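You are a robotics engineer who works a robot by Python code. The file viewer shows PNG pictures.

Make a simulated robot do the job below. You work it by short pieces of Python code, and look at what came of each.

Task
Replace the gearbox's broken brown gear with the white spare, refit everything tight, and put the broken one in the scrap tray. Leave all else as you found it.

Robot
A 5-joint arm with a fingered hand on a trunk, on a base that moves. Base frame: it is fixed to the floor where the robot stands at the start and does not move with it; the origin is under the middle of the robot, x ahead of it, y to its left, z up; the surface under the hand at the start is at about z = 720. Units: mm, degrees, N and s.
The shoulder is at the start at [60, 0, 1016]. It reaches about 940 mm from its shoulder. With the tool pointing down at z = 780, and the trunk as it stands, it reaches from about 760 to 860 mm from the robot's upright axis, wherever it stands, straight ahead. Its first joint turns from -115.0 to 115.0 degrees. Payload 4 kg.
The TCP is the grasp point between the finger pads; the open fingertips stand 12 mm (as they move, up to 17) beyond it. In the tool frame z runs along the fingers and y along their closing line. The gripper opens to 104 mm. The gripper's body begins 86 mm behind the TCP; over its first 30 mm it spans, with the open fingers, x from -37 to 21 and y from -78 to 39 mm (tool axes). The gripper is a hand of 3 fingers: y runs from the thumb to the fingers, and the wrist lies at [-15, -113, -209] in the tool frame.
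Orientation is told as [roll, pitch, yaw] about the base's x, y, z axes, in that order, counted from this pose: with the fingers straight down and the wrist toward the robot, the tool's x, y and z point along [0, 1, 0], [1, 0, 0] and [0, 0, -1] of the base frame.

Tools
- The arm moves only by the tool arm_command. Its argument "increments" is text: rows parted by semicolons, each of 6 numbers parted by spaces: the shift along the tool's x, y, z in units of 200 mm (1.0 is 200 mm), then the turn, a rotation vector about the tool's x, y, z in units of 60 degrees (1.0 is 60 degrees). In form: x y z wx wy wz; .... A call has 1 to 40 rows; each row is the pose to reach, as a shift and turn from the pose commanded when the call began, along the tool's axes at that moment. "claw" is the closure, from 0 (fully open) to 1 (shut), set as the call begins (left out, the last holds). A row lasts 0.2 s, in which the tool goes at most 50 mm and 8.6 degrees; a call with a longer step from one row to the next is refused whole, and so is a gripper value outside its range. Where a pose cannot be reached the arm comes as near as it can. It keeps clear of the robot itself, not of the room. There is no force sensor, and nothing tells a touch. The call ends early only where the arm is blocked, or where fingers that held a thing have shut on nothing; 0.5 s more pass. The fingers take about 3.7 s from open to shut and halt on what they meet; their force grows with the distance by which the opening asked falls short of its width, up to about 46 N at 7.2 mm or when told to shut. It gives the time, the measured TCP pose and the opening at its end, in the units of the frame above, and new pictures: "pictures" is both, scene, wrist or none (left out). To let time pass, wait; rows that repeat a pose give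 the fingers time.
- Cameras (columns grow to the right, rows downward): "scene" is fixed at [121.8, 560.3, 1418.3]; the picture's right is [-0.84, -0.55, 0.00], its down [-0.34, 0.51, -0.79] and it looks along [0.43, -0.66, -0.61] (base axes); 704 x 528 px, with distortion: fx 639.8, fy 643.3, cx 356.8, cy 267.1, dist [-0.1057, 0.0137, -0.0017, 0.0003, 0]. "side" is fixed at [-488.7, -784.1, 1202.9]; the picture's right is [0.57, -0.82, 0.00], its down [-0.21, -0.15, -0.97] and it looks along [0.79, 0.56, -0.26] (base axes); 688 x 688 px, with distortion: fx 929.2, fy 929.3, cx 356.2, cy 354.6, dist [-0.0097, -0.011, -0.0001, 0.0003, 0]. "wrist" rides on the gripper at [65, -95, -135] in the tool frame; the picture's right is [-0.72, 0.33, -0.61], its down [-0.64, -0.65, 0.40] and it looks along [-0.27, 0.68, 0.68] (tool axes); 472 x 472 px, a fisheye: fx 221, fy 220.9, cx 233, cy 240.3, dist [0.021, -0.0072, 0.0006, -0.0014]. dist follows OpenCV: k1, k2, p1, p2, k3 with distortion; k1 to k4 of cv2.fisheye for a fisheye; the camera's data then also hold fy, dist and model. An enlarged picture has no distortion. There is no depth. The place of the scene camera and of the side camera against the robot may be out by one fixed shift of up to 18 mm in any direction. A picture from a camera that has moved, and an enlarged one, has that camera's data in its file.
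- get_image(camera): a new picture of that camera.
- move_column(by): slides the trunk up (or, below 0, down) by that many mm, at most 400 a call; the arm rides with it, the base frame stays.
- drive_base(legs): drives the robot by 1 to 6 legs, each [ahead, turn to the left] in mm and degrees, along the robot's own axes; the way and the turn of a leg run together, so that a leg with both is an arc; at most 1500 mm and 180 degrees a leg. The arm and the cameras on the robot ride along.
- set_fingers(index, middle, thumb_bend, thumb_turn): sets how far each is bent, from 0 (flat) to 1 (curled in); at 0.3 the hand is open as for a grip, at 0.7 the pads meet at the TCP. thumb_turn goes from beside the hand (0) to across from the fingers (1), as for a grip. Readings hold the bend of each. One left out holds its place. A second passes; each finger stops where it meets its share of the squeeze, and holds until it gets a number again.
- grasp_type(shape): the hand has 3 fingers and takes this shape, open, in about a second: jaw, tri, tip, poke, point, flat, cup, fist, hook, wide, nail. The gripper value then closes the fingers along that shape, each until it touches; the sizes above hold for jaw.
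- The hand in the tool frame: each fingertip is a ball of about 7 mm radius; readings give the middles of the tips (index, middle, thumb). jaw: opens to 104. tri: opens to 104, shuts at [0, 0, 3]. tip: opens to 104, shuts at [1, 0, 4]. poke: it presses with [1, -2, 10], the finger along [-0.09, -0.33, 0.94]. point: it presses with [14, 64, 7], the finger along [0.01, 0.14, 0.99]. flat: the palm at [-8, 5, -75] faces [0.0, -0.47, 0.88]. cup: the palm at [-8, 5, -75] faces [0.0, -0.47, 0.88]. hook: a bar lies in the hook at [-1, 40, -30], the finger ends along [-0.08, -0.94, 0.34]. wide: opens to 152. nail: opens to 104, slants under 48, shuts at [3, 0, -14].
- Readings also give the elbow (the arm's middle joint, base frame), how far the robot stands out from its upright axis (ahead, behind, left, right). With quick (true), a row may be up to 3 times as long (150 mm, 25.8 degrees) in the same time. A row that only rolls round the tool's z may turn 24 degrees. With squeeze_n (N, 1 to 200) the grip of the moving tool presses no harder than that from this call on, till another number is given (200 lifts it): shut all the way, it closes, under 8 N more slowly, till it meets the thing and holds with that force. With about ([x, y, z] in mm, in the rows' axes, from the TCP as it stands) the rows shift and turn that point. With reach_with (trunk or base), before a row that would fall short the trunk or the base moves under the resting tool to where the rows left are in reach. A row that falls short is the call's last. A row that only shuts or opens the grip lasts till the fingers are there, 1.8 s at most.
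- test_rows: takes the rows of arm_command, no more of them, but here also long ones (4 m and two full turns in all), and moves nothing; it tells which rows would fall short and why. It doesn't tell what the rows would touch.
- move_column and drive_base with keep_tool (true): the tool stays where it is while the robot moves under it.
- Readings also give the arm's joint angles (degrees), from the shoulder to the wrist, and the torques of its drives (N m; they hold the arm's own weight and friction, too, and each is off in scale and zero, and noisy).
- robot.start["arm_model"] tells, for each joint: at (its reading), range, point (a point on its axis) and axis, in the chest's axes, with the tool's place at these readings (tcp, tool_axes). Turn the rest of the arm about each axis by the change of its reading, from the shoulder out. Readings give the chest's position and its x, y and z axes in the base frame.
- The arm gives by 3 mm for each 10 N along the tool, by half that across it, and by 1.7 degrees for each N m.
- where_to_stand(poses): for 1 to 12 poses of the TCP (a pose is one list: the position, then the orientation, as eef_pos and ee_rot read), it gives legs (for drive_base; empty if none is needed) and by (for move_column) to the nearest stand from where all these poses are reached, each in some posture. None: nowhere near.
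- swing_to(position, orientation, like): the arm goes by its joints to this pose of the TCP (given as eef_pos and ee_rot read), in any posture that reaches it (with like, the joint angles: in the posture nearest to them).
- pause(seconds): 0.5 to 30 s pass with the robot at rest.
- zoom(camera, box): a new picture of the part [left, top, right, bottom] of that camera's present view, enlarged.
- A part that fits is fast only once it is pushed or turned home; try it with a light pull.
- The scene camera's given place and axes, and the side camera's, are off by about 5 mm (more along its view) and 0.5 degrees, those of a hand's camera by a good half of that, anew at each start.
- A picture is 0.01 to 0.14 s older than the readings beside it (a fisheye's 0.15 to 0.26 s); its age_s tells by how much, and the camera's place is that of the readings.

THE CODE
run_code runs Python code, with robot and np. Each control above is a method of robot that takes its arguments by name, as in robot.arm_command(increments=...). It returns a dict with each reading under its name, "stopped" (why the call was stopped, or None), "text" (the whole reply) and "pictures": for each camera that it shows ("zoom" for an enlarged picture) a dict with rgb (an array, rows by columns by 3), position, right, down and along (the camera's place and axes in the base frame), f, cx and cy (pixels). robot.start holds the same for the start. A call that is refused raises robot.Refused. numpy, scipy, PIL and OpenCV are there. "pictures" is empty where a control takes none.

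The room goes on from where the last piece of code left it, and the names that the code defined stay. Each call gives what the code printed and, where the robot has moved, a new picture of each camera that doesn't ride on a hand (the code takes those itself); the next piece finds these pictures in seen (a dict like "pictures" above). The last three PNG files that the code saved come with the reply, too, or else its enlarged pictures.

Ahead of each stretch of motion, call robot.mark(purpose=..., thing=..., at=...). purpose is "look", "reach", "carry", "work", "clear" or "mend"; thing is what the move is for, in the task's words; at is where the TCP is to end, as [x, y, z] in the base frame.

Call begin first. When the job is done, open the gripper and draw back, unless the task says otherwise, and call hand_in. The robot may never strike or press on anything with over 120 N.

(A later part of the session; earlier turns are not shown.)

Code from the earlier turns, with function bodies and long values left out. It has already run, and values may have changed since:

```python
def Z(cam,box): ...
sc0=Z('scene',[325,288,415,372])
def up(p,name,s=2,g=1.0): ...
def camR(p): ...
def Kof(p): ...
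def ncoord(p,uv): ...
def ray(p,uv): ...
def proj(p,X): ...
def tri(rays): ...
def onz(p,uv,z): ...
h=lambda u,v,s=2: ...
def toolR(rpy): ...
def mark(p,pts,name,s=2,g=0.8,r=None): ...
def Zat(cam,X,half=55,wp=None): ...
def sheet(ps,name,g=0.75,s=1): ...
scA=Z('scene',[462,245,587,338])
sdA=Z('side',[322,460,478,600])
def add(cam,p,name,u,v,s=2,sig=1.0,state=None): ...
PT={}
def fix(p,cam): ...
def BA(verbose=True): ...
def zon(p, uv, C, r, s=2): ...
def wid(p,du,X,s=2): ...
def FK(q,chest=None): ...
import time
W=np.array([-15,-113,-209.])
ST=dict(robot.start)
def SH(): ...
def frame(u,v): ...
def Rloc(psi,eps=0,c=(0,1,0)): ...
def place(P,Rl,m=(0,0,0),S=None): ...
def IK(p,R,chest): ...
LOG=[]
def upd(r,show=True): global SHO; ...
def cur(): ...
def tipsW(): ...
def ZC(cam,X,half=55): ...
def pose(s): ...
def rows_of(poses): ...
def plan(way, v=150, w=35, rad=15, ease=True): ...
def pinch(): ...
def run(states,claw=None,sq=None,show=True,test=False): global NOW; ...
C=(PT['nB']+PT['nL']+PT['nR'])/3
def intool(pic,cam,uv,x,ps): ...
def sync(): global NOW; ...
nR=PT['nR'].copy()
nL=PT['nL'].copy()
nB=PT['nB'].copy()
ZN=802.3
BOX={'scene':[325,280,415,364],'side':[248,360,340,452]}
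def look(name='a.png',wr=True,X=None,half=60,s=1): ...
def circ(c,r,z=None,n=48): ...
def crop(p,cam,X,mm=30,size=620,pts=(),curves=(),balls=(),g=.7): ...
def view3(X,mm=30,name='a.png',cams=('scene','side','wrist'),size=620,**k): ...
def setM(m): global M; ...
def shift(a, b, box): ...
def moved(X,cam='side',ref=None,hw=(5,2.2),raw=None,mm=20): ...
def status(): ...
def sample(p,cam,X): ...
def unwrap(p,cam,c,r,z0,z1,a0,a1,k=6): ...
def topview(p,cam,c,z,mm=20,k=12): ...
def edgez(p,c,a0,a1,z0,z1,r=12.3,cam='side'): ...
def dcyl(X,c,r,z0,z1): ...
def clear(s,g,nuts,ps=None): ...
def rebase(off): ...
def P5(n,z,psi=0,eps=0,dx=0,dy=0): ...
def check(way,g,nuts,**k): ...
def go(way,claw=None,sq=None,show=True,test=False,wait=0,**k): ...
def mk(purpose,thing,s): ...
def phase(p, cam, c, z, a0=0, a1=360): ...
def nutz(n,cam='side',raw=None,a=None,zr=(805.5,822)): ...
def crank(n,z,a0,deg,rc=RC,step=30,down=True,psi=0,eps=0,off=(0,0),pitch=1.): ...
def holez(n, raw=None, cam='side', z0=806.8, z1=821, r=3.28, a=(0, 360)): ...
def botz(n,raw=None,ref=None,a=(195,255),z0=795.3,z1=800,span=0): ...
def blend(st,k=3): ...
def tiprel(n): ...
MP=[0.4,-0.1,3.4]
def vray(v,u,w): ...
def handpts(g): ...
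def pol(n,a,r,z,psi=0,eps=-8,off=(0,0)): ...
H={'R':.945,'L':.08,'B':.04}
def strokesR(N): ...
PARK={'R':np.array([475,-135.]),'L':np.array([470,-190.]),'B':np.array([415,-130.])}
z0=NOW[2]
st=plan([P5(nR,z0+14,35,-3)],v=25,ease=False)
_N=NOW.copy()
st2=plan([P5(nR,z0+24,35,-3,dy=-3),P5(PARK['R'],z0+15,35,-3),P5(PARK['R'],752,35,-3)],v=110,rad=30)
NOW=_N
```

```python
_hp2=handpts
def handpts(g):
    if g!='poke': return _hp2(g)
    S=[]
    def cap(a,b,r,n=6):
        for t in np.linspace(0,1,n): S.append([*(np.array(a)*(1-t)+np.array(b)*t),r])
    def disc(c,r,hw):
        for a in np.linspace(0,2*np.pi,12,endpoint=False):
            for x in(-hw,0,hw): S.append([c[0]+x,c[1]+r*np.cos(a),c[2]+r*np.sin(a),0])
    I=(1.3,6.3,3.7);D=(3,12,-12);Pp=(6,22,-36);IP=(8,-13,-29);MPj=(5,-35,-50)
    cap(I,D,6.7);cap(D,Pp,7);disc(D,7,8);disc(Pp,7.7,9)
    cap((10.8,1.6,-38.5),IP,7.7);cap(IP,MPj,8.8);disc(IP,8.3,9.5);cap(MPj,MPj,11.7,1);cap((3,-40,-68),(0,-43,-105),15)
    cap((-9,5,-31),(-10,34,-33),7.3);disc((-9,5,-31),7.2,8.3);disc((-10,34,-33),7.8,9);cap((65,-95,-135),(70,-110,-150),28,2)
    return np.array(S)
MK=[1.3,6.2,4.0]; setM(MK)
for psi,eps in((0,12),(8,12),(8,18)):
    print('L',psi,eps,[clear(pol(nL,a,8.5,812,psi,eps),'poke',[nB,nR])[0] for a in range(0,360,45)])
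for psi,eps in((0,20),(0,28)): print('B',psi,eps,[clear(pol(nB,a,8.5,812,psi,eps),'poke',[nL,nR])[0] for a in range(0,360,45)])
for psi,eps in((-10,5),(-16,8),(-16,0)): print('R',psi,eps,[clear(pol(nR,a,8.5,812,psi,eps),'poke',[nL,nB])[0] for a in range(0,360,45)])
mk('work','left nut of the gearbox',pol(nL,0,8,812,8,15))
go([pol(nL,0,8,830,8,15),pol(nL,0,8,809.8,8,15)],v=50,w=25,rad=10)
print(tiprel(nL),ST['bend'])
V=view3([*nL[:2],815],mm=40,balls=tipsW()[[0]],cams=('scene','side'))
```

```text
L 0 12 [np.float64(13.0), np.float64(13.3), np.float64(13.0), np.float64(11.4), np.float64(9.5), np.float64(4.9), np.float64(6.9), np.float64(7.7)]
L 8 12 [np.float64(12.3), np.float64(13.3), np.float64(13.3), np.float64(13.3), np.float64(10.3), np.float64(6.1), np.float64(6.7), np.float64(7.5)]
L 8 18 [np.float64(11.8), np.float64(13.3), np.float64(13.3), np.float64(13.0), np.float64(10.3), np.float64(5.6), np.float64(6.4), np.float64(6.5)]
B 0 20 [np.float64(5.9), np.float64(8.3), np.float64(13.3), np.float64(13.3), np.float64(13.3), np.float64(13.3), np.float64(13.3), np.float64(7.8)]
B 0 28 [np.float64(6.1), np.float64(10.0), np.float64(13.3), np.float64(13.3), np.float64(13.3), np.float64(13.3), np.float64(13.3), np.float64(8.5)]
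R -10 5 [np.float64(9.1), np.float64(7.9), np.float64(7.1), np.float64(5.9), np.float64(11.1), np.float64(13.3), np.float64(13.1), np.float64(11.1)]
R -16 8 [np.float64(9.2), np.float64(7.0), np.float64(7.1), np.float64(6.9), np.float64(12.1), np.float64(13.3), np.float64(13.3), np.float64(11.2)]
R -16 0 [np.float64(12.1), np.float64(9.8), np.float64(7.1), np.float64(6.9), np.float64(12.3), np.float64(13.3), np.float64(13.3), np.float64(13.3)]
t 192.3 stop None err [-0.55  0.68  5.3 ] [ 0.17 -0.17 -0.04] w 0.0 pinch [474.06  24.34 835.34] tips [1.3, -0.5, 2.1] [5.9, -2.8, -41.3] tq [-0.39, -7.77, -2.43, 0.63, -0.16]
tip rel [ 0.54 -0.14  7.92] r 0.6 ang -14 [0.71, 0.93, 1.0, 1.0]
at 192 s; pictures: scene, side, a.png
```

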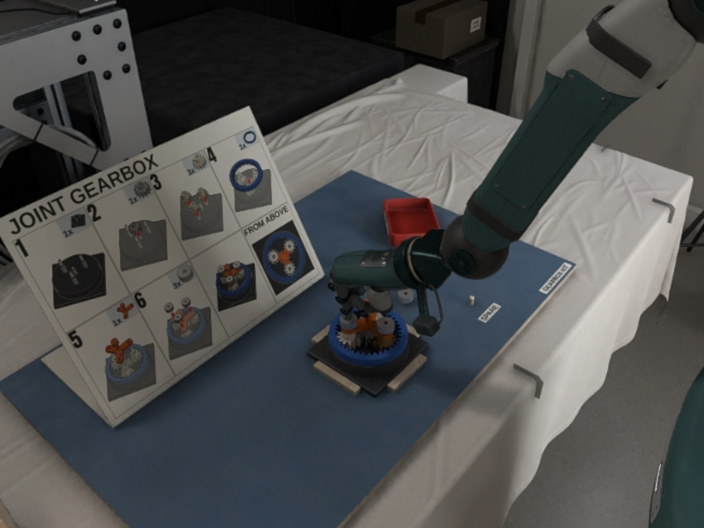

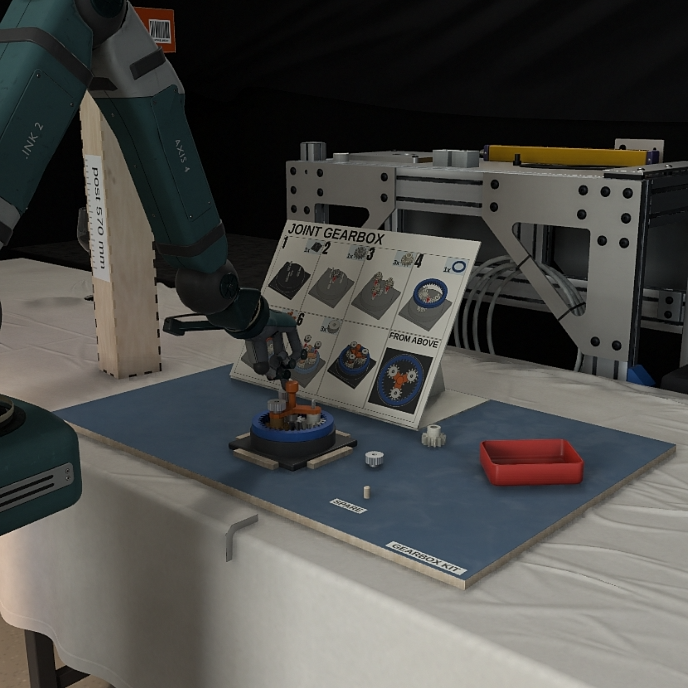

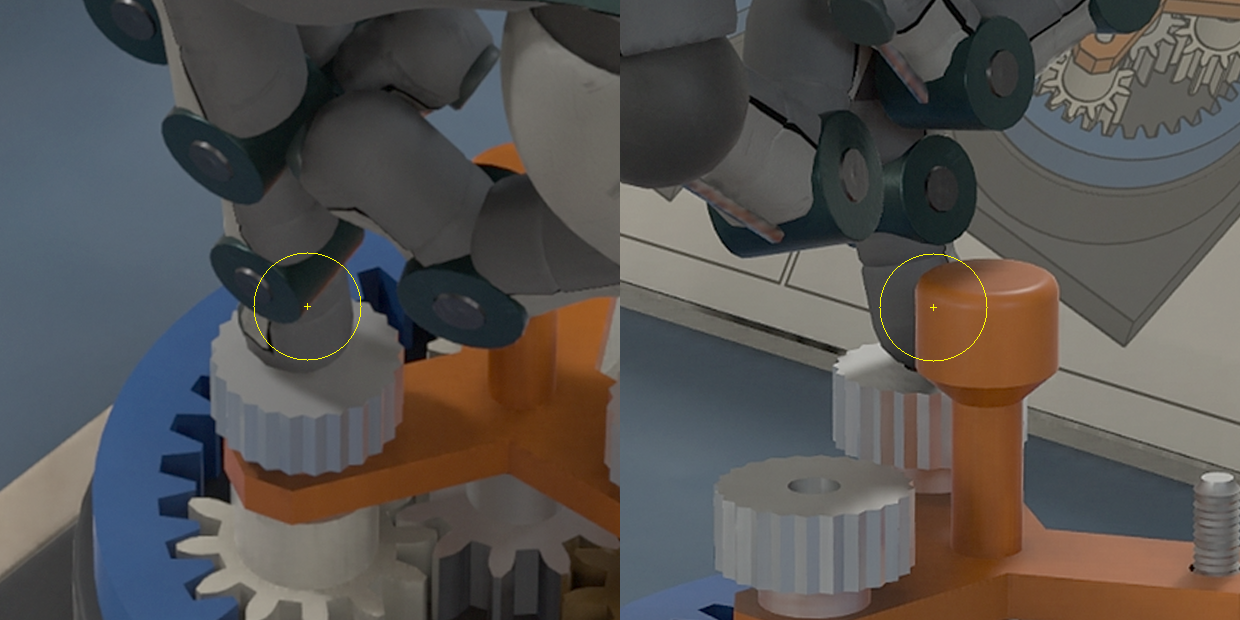

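```python
print(ST['robot x, y, heading'],ST['chest position'],ST['chest axes'])
MK=[1.3,-0.5,2.1]; setM(MK); print(NOW-np.r_[nL,0,0])
OL=(0,-2.0)
st=[pol(nL,0,1.5,816,8,15,OL),pol(nL,0,8.5,816.5,8,15,OL),pol(nL,0,8.5,813,8,15,OL),pol(nL,0,8.5,810,8,15,OL)]
st=np.vstack([st,crank(nL,810,0,360,8.5,22.5,False,8,15,OL,pitch=.7)])
run(st,sq=200)
print(tiprel(nL),ST['bend'])
raw=Z('side',BOX['side'])
print(nutz(nL,raw=raw,a=(175,220))-807.32,holez(nL,cam='scene'),holez(nL,sc0,cam='scene'),nutz(nL,'scene')-807.4)
V=view3([*nL[:2],810],mm=30,balls=tipsW()[[0]],cams=('scene','side'),curves=[circ(nL,12.5)])
```

```text
[-99.9, 3.8, -0.2] [-99.7, 0.8, 1016.0] [[1.0, -0.0001, 0.0005], [0.0001, 1.0, 0.0001], [-0.0005, -0.0001, 1.0]]
[ 1.09 -0.83  2.61  8.   15.  ]
t 196.8 stop None err [-1.07 -1.14  3.69] [0.13 0.12 0.  ] w 0.0 pinch [477.52  22.5  834.81] tips [4.3, -6.8, -0.5] [5.9, -2.8, -41.3] tq [-3.01, -9.56, -5.37, -0.56, 0.11]
tip rel [ 0.35 -0.87  7.6 ] r 0.9 ang -68 [0.74, 0.93, 1.0, 1.0]
10.709999999999923 (807.39, 0.35) (807.399, 0.61) 0.09000000000003183
at 197 s; pictures: scene, side, a.png
```

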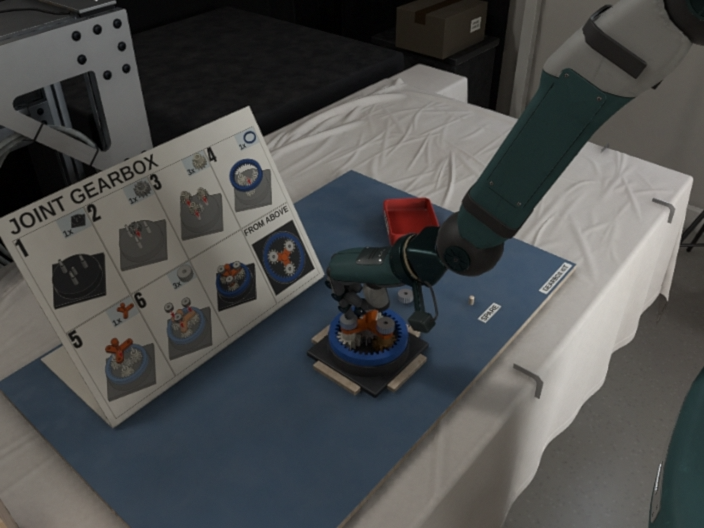

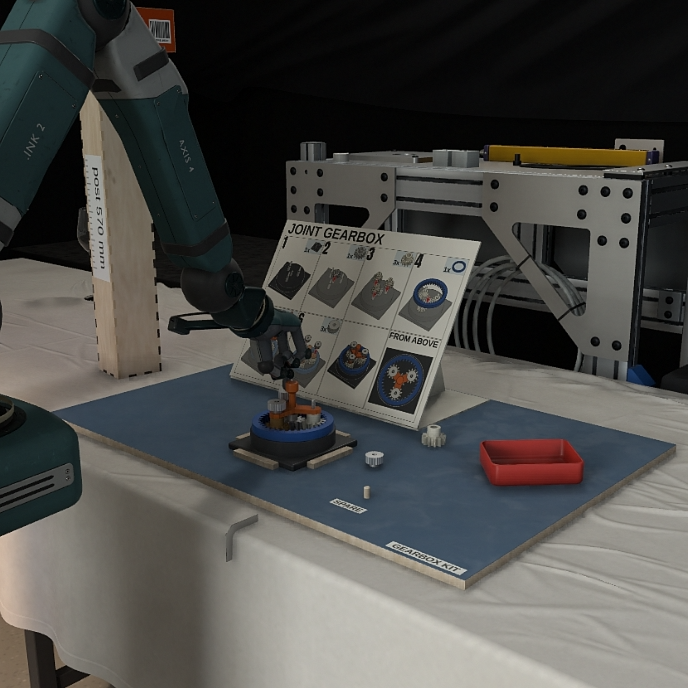

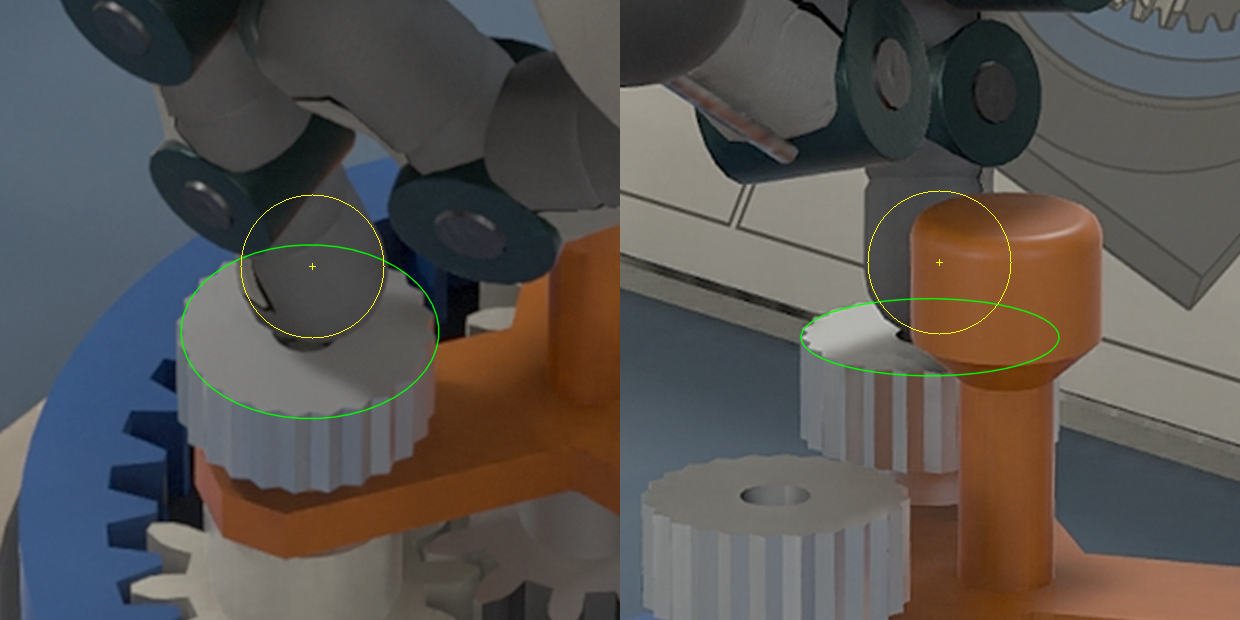

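```python
r=upd(robot.pause(seconds=.5),False); print(r['clock'],r['bend'],r['fingertips'][0],r['joint torques'],r['eef_pos'],LOG[-2]['eef_pos'])
status()
```

```text
197.3 [0.74, 0.93, 1.0, 1.0] [3.1, -5.6, -0.8] [-3.47, -10.55, 0.06, -6.17, 0.0, -0.78, 0.16] [488.8, 16.8, 816.4] [488.4, 16.2, 816.7]
 side (right,up,q): nR [  6.   -18.74   0.46] nB [0.05 0.09 0.71] | scene nL [-12.41  15.46   0.52] nB [-0.19 -0.02  0.93]
at 197 s; pictures: scene, side, 338_zoom.png, 339_zoom.png
```

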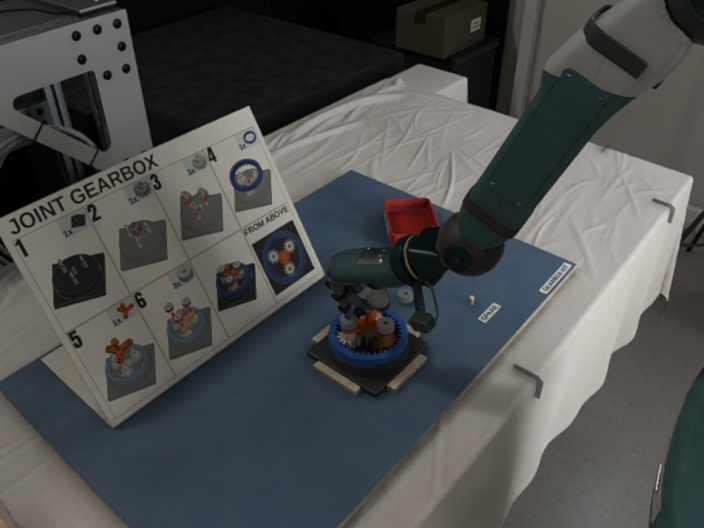

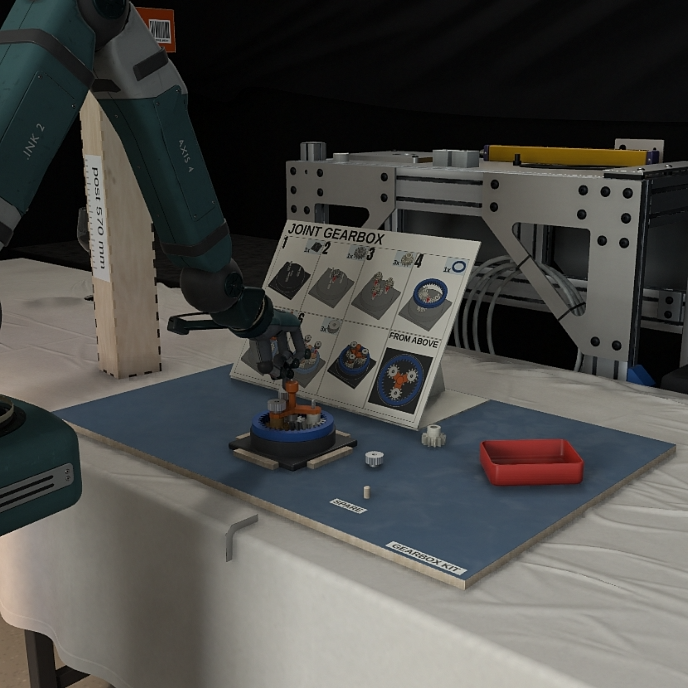

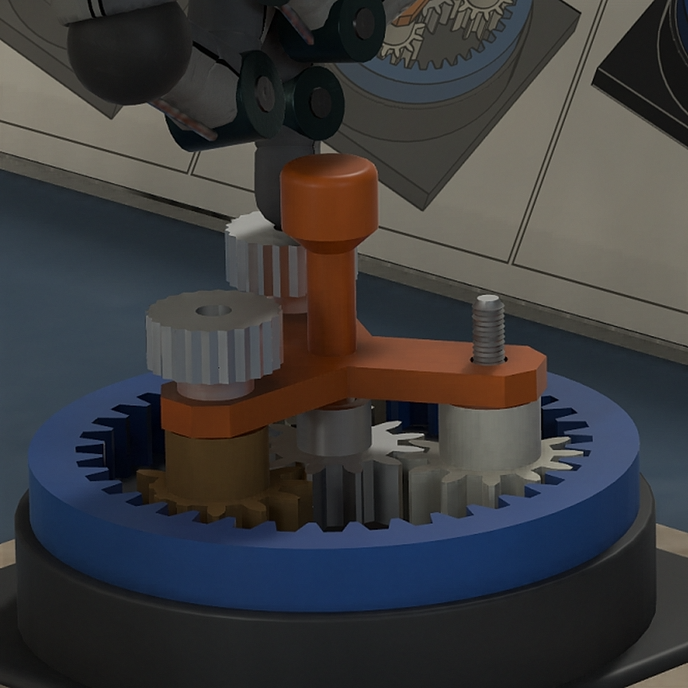

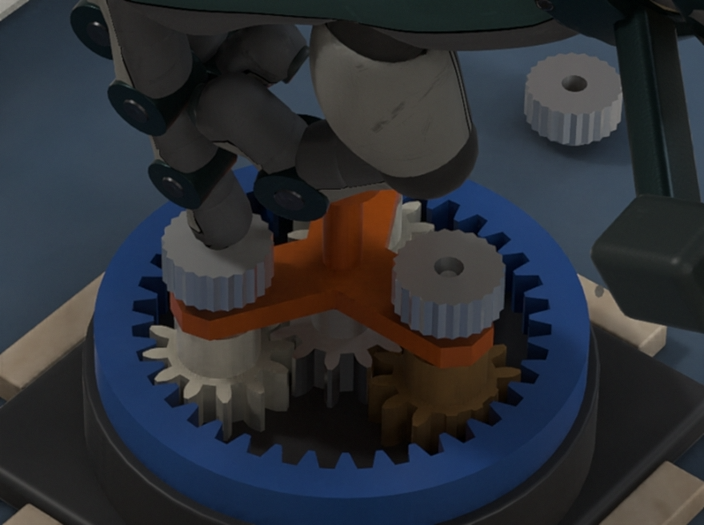

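```python
def handpts(g):
    if g!='poke': return _hp2(g)
    S=[]
    def cap(a,b,r,n=6):
        for t in np.linspace(0,1,n): S.append([*(np.array(a)*(1-t)+np.array(b)*t),r])
    def disc(c,r,hw):
        for a in np.linspace(0,2*np.pi,12,endpoint=False):
            for x in(-hw,0,hw): S.append([c[0]+x,c[1]+r*np.cos(a),c[2]+r*np.sin(a),0])
    I=(1.3,-.3,1.5);D=(3,6.5,-14);Pp=(6,19,-36);IP=(4,-17,-29);MPj=(2,-35,-50)
    cap(I,D,6.7);cap(D,Pp,7);disc(D,7,8);disc(Pp,7.7,9)
    cap((5.9,-2.8,-41.3),IP,7.7);cap(IP,MPj,8.8);disc(IP,8.3,9.5);cap(MPj,MPj,11.7,1);cap((3,-40,-68),(0,-43,-105),15)
    cap((-10,3,-33),(-10,33,-31),7.3);disc((-10,3,-33),7.2,8.3);disc((-10,33,-31),7.8,9);cap((65,-95,-135),(70,-110,-150),28,2)
    return np.array(S)
p,R=cur(); Hh=handpts('poke'); V=view3([*nL[:2],830],mm=45,pts=Hh[Hh[:,3]==0][:,:3]@R.T+p,cams=('scene','side'))
for nm,n,oth,pe in(('L',nL,[nB,nR],[(0,0),(8,0),(12,5)]),('B',nB,[nL,nR],[(0,10),(0,20)]),('R',nR,[nB,nL],[(0,0),(-10,0)])):
    for psi,eps in pe: print(nm,psi,eps,' '.join('%d:%.0f%s'%(a,*(lambda c:(c[0],c[1][0]))(min(clear(pol(n,a,rr,804.5,psi,eps),'poke',oth) for rr in(14,19)))) for a in range(0,360,15)))
```

```text
L 0 0 0:7a 15:7a 30:7a 45:7a 60:7a 75:7a 90:7a 105:7a 120:7a 135:7a 150:7k 165:4k 180:4k 195:4k 210:-1k 225:-3k 240:-1k 255:-1k 270:-1k 285:-1k 300:0k 315:1k 330:5k 345:7a
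L 8 0 0:7a 15:7a 30:7a 45:7a 60:7a 75:7a 90:7a 105:7a 120:7a 135:7a 150:7a 165:7a 180:6a 195:6k 210:1k 225:-1k 240:-0k 255:-2k 270:-2k 285:-1k 300:1k 315:2k 330:5k 345:7a
L 12 5 0:7a 15:7a 30:7a 45:7a 60:7a 75:7a 90:7a 105:7a 120:7a 135:7a 150:7a 165:7a 180:6a 195:6a 210:2k 225:-1k 240:-1k 255:-3k 270:-4k 285:-4k 300:-2k 315:0k 330:3k 345:6k
B 0 10 0:-9k 15:-5k 30:-2k 45:2k 60:6k 75:7k 90:7a 105:7a 120:7a 135:7a 150:7a 165:7a 180:7a 195:7a 210:7a 225:7a 240:7a 255:7a 270:7a 285:4k 300:1k 315:-4k 330:-8k 345:-9k
B 0 20 0:-6k 15:-5k 30:-1k 45:4k 60:7a 75:7a 90:7a 105:7a 120:7a 135:7a 150:7a 165:7a 180:7a 195:7a 210:7a 225:7a 240:7a 255:7a 270:7a 285:7a 300:3k 315:-1k 330:-4k 345:-6k
R 0 0 0:6k 15:3k 30:0k 45:-1k 60:-1k 75:-1k 90:-1k 105:-2k 120:-6k 135:-5k 150:-0k 165:4k 180:6a 195:7a 210:7a 225:7a 240:7a 255:7a 270:7a 285:7a 300:7a 315:7a 330:7a 345:7a
R -10 0 0:7a 15:4k 30:2k 45:1k 60:-1k 75:-1k 90:-1k 105:-1k 120:-3k 135:-2k 150:2k 165:6a 180:6a 195:7a 210:7a 225:7a 240:7a 255:7a 270:7a 285:7a 300:7a 315:7a 330:7a 345:7a
at 197 s; pictures: a.png
```

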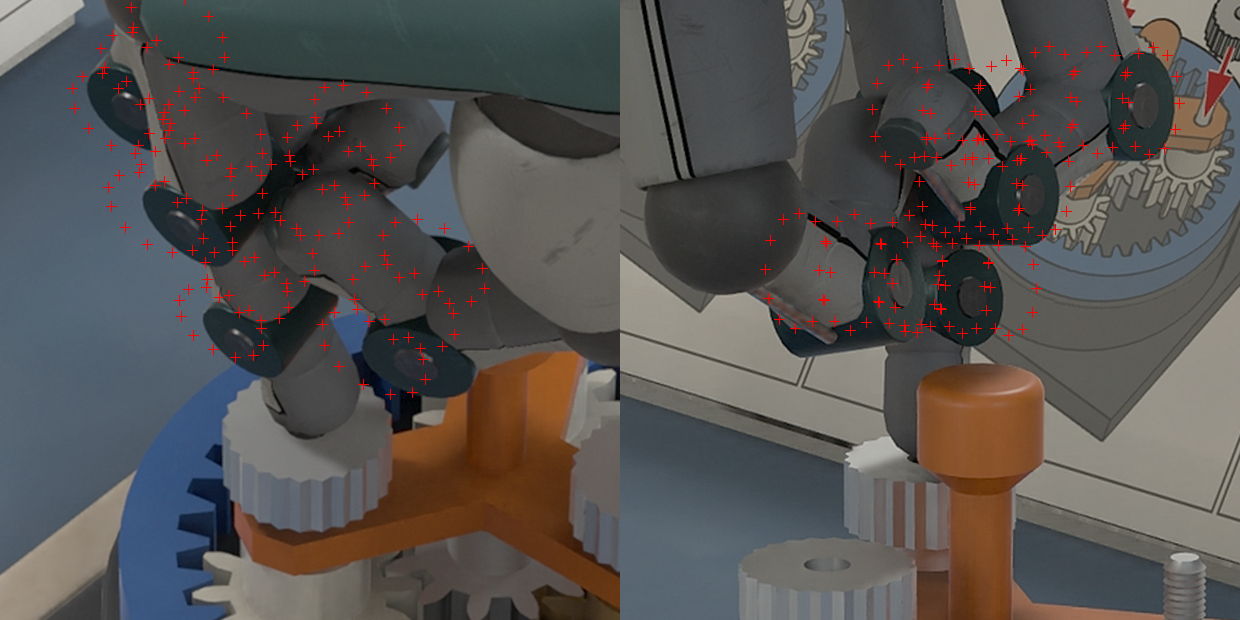

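```python
OL=(0,-1.2)
pl=lambda a,r,z:pol(nL,a,r,z,8,5,OL)
st=plan([[NOW[0]-3,NOW[1],822,8,11],pl(-22,23.5,821),pl(-22,23.5,804.3)],v=55,w=30,rad=7)
st=np.vstack([st,[pl(-20,15,804.3)],[pl(a,14.5,804.3) for a in(-5,15,35,55,75,90)]])
run(st)
print(tiprel(nL),ST['bend'])
print(holez(nL,cam='scene'),nutz(nL,'scene')-807.4,nutz(nL,a=(175,220),zr=(805.5,811))-807.32); status()
V=view3([*nL[:2],808],mm=32,balls=tipsW()[[0]],cams=('scene','side'),curves=[circ(nL,12.5)])
```

```text
t 200.4 stop None err [1.2  1.63 1.43] [0.06 0.01 0.15] w 0.0 pinch [478.08  39.66 826.74] tips [1.8, -0.8, 2.2] [5.9, -2.8, -41.3] tq [2.12, -12.74, -4.38, -0.18, -0.32]
tip rel [ 0.82 15.35 -1.73] r 15.4 ang 87 [0.71, 0.93, 1.0, 1.0]
(807.441, 0.19) 0.20000000000004547 0.17999999999994998
 side (right,up,q): nR [ -5.45 -10.25   0.44] nB [0.09 0.09 0.83] | scene nL [ 6.17 -0.59  0.56] nB [-0.19  0.03  0.94]
at 201 s; pictures: scene, side, a.png
```

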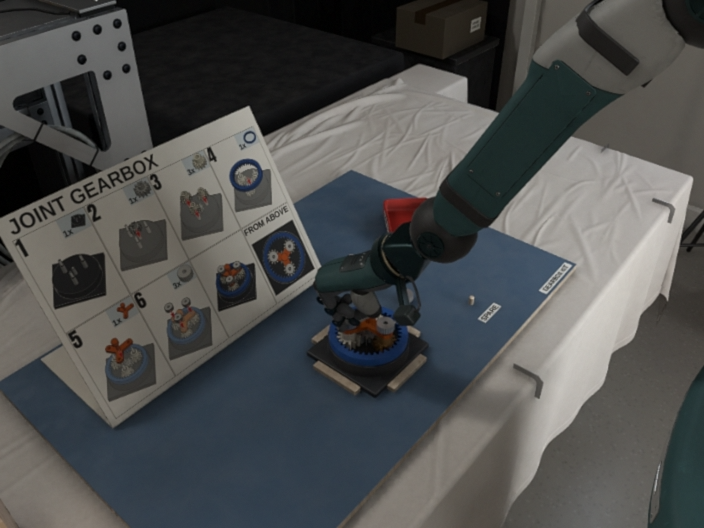

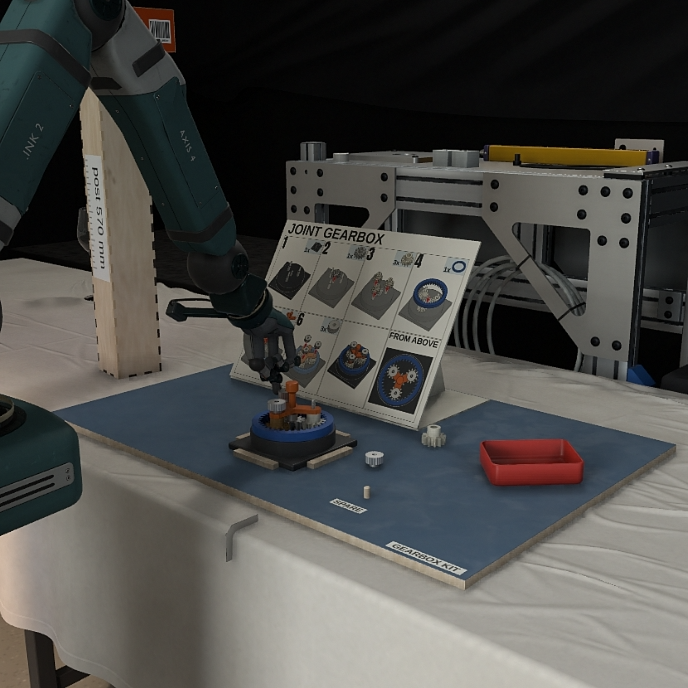

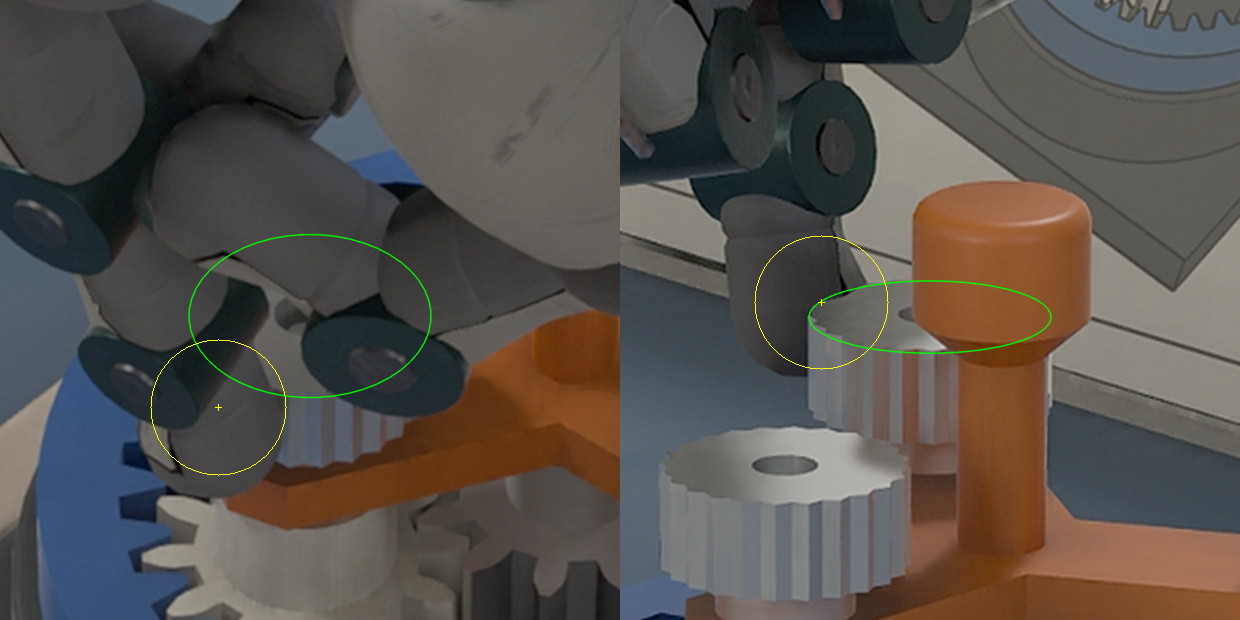

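```python
run(np.array([pl(a,13.3,804) for a in(100,117,134,151,168,185)]))
print(tiprel(nL),ST['bend'])
print(holez(nL,cam='scene'),nutz(nL,'scene',a=(60,120))-nutz(nL,'scene',sc0,a=(60,120))); status()
V=view3([*nL[:2],808],mm=32,balls=tipsW()[[0]],cams=('scene','side'),curves=[circ(nL,12.5)])
```

```text
t 202.3 stop None err [ 3.28 15.2   3.43] [ 0.12 -0.39  1.05] w 0.0 pinch [471.72  38.59 826.59] tips [2.6, 8.8, 6.7] [5.9, -2.8, -41.3] tq [17.42, -9.06, -0.94, 1.46, -1.37]
tip rel [-0.55 15.25 -3.67] r 15.3 ang 92 [0.64, 0.93, 1.0, 1.0]
(808.437, 0.37) -1.3999999999999773
 side (right,up,q): nR [  0.54 -15.13   0.45] nB [0.62 0.03 0.96] | scene nL [-13.92  12.39   0.49] nB [0.31 0.57 0.98]
at 202 s; pictures: scene, side, a.png
```

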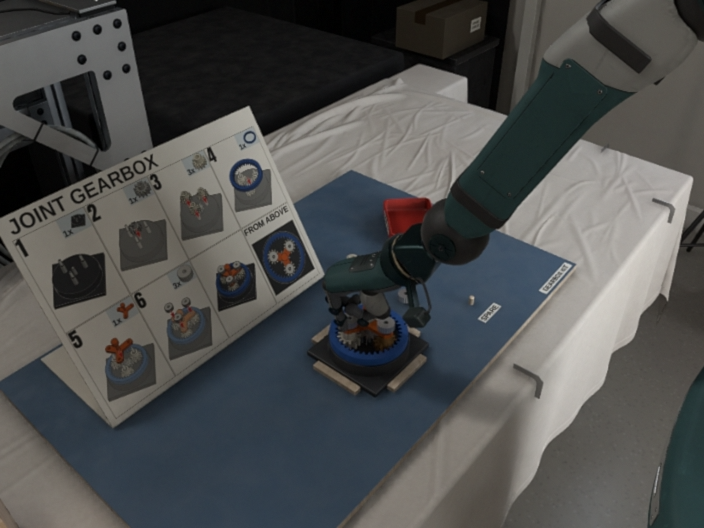

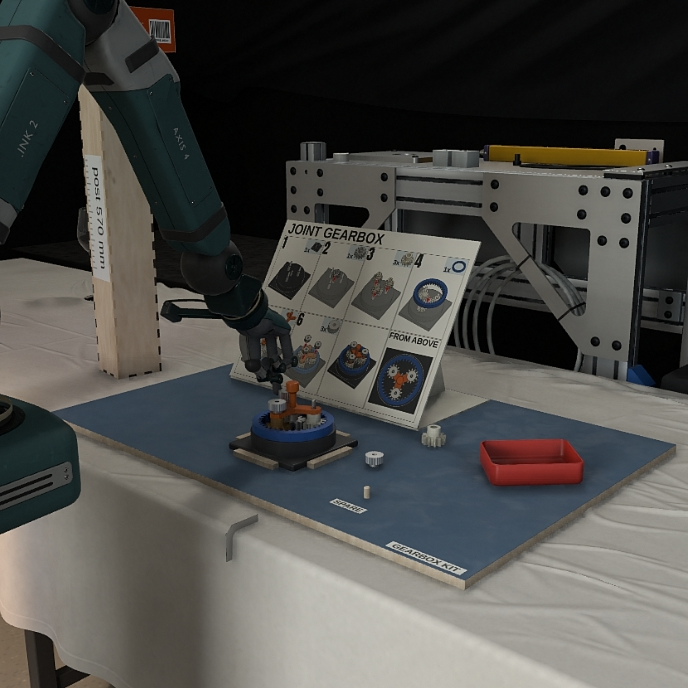

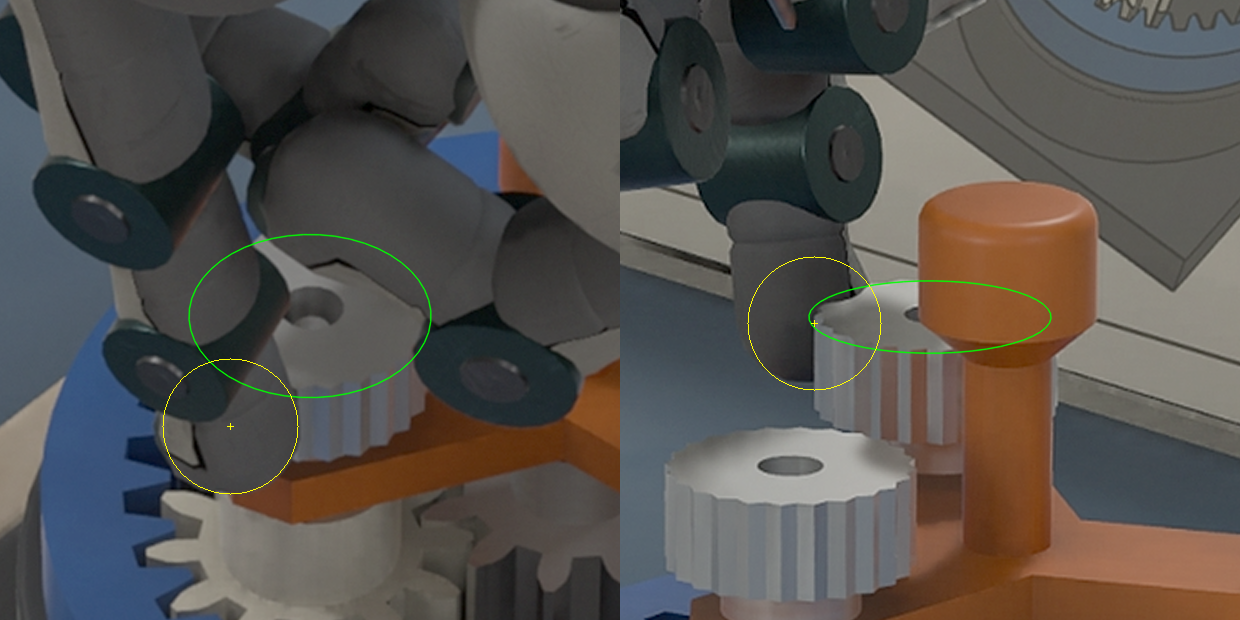

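```python
mk('mend','left nut of the gearbox',pol(nL,90,5,850,0,0))
go([pl(95,17,804.5),pl(92,25,808),pl(90,20,835),pol(nL,90,3,852,0,0)],v=70,w=30,rad=8)
r=upd(robot.grasp_type(shape='tip')); time.sleep(.5)
status()
V=view3([*C[:2],805],mm=50,cams=('scene','side'),curves=[circ(n,3.3) for n in(nL,nB)],size=800)
```

```text
t 204.8 stop None err [1.17 1.55 0.5 ] [ 0.2   0.   -0.09] w 0.0 pinch [480.66  27.26 873.86] tips [1.6, -1.0, 2.8] [5.9, -2.8, -41.3] tq [0.53, -12.15, -6.76, -0.55, -0.2]
{'stopped': None, 'clock': 205.7, 'eef_pos': [482.7, 23.3, 854.4], 'ee_rot': [0.2, 0.0, 0.6], 'grip_width': 98.0, 'bend': [0.31, 0.93, 0.33, 0.97], 'fingertips': [[0.0, 57.2, 3.6], [-9.5, -3.4, -46.9], [-0.5, -57.2, 2.2]], 'joint angles': [-0.8, 21.5, 0.0, 119.9, 0.0, 1.6, 0.3], 'joint torques': [0.17, -12.82, 0.18, -6.45, -0.03, -0.53, -0.17], 'chest position': [-99.4, 1.1, 1015.6]}
 side (right,up,q): nR [ -5.47 -10.36   0.44] nB [ 0.49 -0.06  0.91] | scene nL [0.27 0.56 0.83] nB [0.21 0.39 0.94]
at 206 s; pictures: scene, side, a.png
```

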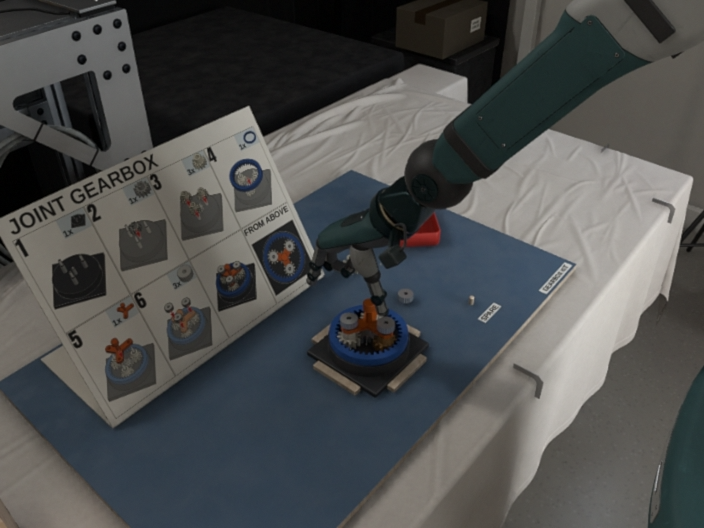

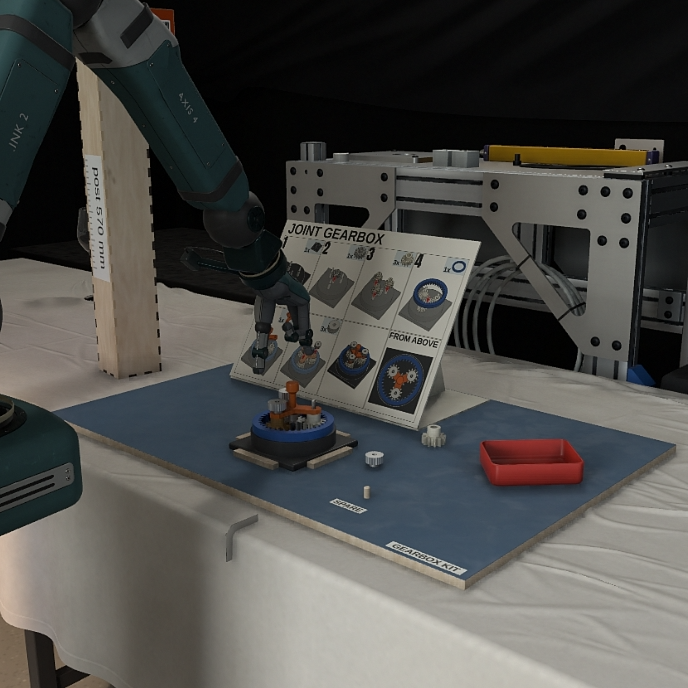

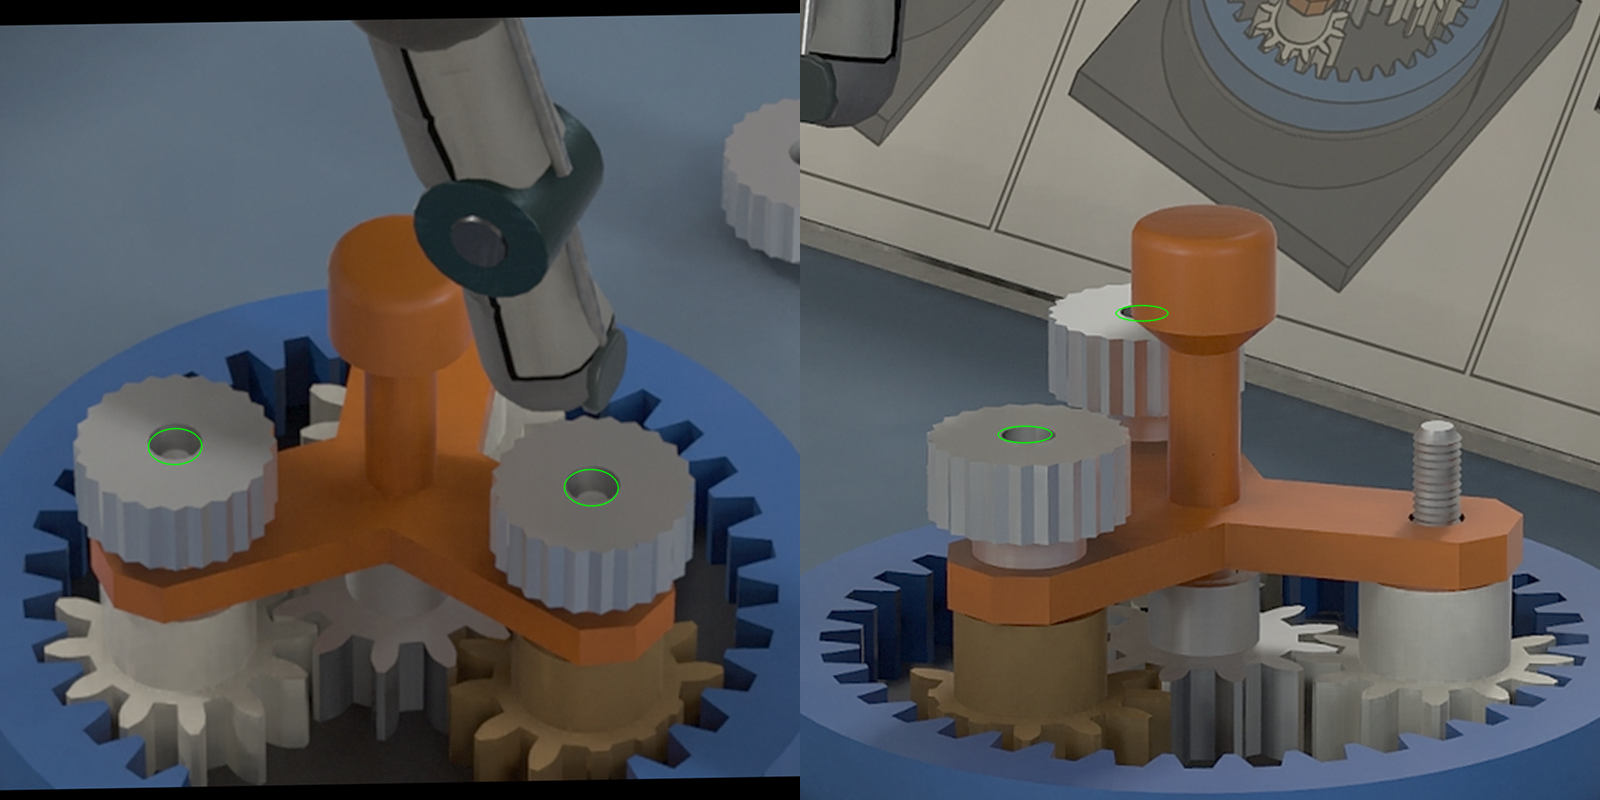

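```python
rawA=Z('side',[322,460,478,600]); rawS=Z('scene',[462,245,587,338])
print('peg',moved(PT['peg'],'side',sdA,(6,6),rawA),moved(PT['peg'],'scene',scA,(6,6),rawS))
N0={'R':PT['nR'].copy(),'L':PT['nL'].copy(),'B':PT['nB'].copy()}; C0=C.copy()
def setshift(d):
    global SHIFT
    SHIFT=np.array([d[0],d[1],0.]); nR[:]=N0['R']+SHIFT; nL[:]=N0['L']+SHIFT; nB[:]=N0['B']+SHIFT; C[:]=C0+SHIFT
setshift([0.07,-0.56]); setM(MP)
print([l['fingertips'][1] for l in LOG if l['bend'][1]==1.0][-1])
for z in(802.6,803.8):
  for eps in(-8,-4,0,5):
    print('L',z,eps,' '.join('%d:%.1f%s'%(ps,*(lambda c:(c[0],c[1][0]))(min(clear(P5(nL,z,ps,eps),g,[nB]) for g in(17,22)))) for ps in(-26,-23,-20,-17,-14,12,15,18,21,24)))
for eps in(-8,-4,0,5,8):
    print('B',eps,' '.join('%d:%.1f%s'%(ps,*(lambda c:(c[0],c[1][0]))(min(clear(P5(nB,803,ps,eps),g,[]) for g in(17,22)))) for ps in(12,15,18,21,46,49,52)))
for ps,e in((49,-4),(51,-6),(52,-8)):
    p,R=pose(P5(nB,803,ps,e)); print(ps,e,IK(p,R,np.array(ST['chest position'])),p+R@W,p+R@[65,-95,-135])
```

```text
peg [0.03 0.01 1.  ] [-0.04  0.01  1.  ]
[-7.7, -3.5, -57.6]
L 802.6 -8 -26:-1.3k -23:0.6k -20:2.5k -17:4.0k -14:5.4a 12:2.4k 15:1.7k 18:0.6k 21:-0.4k 24:-1.3k
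L 802.6 -4 -26:-3.2k -23:-1.3k -20:0.5k -17:2.3k -14:4.2k 12:2.6k 15:1.9k 18:1.2k 21:0.2k 24:-0.8k
L 802.6 0 -26:-4.2k -23:-2.8k -20:-1.3k -17:0.4k -14:2.2k 12:3.0k 15:2.2k 18:1.5k 21:0.8k 24:-0.1k
L 802.6 5 -26:-5.5k -23:-3.9k -20:-2.5k -17:-1.1k -14:0.1k 12:1.6a 15:1.3a 18:1.2a 21:1.2a 24:0.7k
L 803.8 -8 -26:-1.2k -23:0.6k -20:2.6k -17:4.6k -14:6.3a 12:2.4k 15:1.7k 18:0.6k 21:-0.4k 24:-1.3k
L 803.8 -4 -26:-2.0k -23:-0.8k -20:0.6k -17:2.7k -14:4.6k 12:2.6k 15:1.9k 18:1.2k 21:0.2k 24:-0.8k
L 803.8 0 -26:-3.0k -23:-1.6k -20:-0.3k -17:1.0k -14:2.9k 12:3.0k 15:2.2k 18:1.5k 21:0.8k 24:-0.1k
L 803.8 5 -26:-4.3k -23:-2.7k -20:-1.3k -17:0.1k -14:1.3k 12:2.7a 15:2.5a 18:2.0k 21:1.3k 24:0.7k
B -8 12:-3.4k 15:-2.9k 18:-1.6k 21:0.3k 46:3.8a 49:4.0a 52:4.2a
B -4 12:-2.6k 15:-0.6k 18:0.2k 21:1.7k 46:4.8a 49:5.0a 52:5.1a
B 0 12:-2.8k 15:-1.0k 18:0.9k 21:2.6k 46:5.8a 49:6.0a 52:5.8a
B 5 12:-3.0k 15:-1.2k 18:0.4k 21:2.1k 46:4.8a 49:4.7a 52:-5.7m
B 8 12:-3.1k 15:-1.5k 18:0.2k 21:1.8k 46:4.1a 49:3.9a 52:-14.4m
49 -4 (array([ -3.4 ,  29.44, 143.65, -53.13, -70.54]), np.float64(0.2)) [239.73  17.67 945.13] [257.69  17.01 836.15]
51 -6 (array([ -3.67,  31.17, 144.31, -57.52, -75.44]), np.float64(0.2)) [233.4   18.57 935.94] [255.84  10.97 828.06]
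52 -8 (array([ -3.79,  30.95, 144.22, -56.54, -77.74]), np.float64(0.2)) [234.22  19.18 937.07] [255.85   8.16 829.32]
at 206 s; pictures: 367_zoom.png, 368_zoom.png
```

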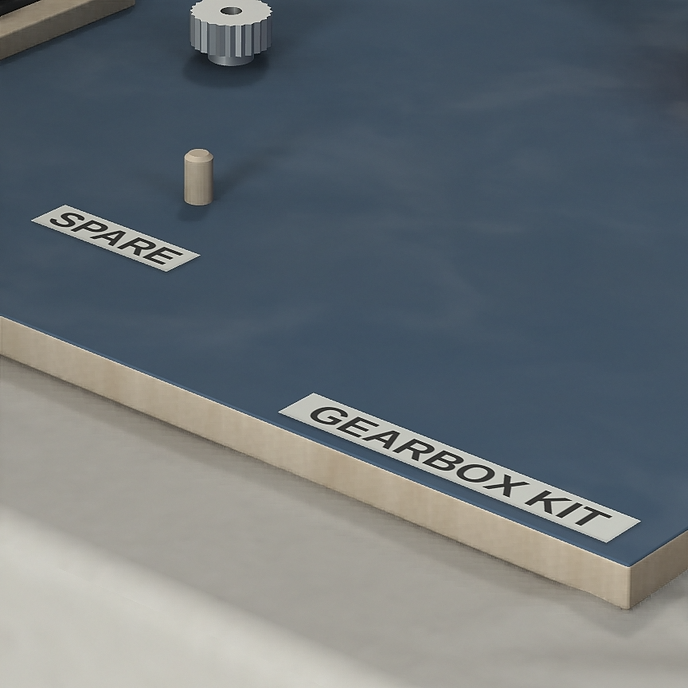

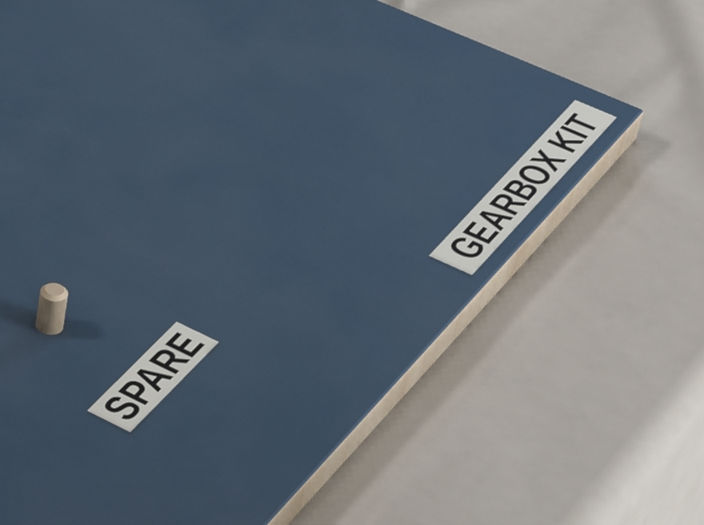

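```python
rebase([0.5,0.9,0])
H['L']=.2
way=[P5(nL,845,-15,-6),P5(nL,ZN+.5+H['L'],-18,-7)]
check(way,22.5,[nB,nL],rad=10)
mk('reach','left nut of the gearbox',way[-1])
st=plan(way[:1],v=30,w=16,ease=False); _N=NOW.copy(); NOW=st[-1].copy(); st2=plan(way[1:],v=50); NOW=_N; print(len(st),len(st2))
run(np.vstack([st,st2]),claw=.73,sq=18)
V=view3([*nL[:2],815],mm=36,balls=tipsW()[[0,2]],curves=[circ(nL,3.3)])
print(holez(nL,cam='scene')[0]-807.399)
```

```text
23k 23k 23k 23k 23k 23k 23k 22k 22k 22k 22k 22k 22k 22k 22k 22k 22k 22k 22k 22k 22k 21k 21k 20k 20k 19k 18k 17k 15k 14n 11n 9n 6n 5n 4n 4n 3n 2n 2n 2n
8 6
t 208.8 stop None err [ 0.8  -0.7   2.29] [-0.24  0.19  0.2 ] w 27.9 pinch [481.19  19.19 804.98] tips [-0.3, 20.5, 4.3] [0.8, -21.8, 3.2] tq [0.03, -13.87, -5.66, -0.55, -0.14]
0.3020000000000209
at 209 s; pictures: scene, side, a.png
```

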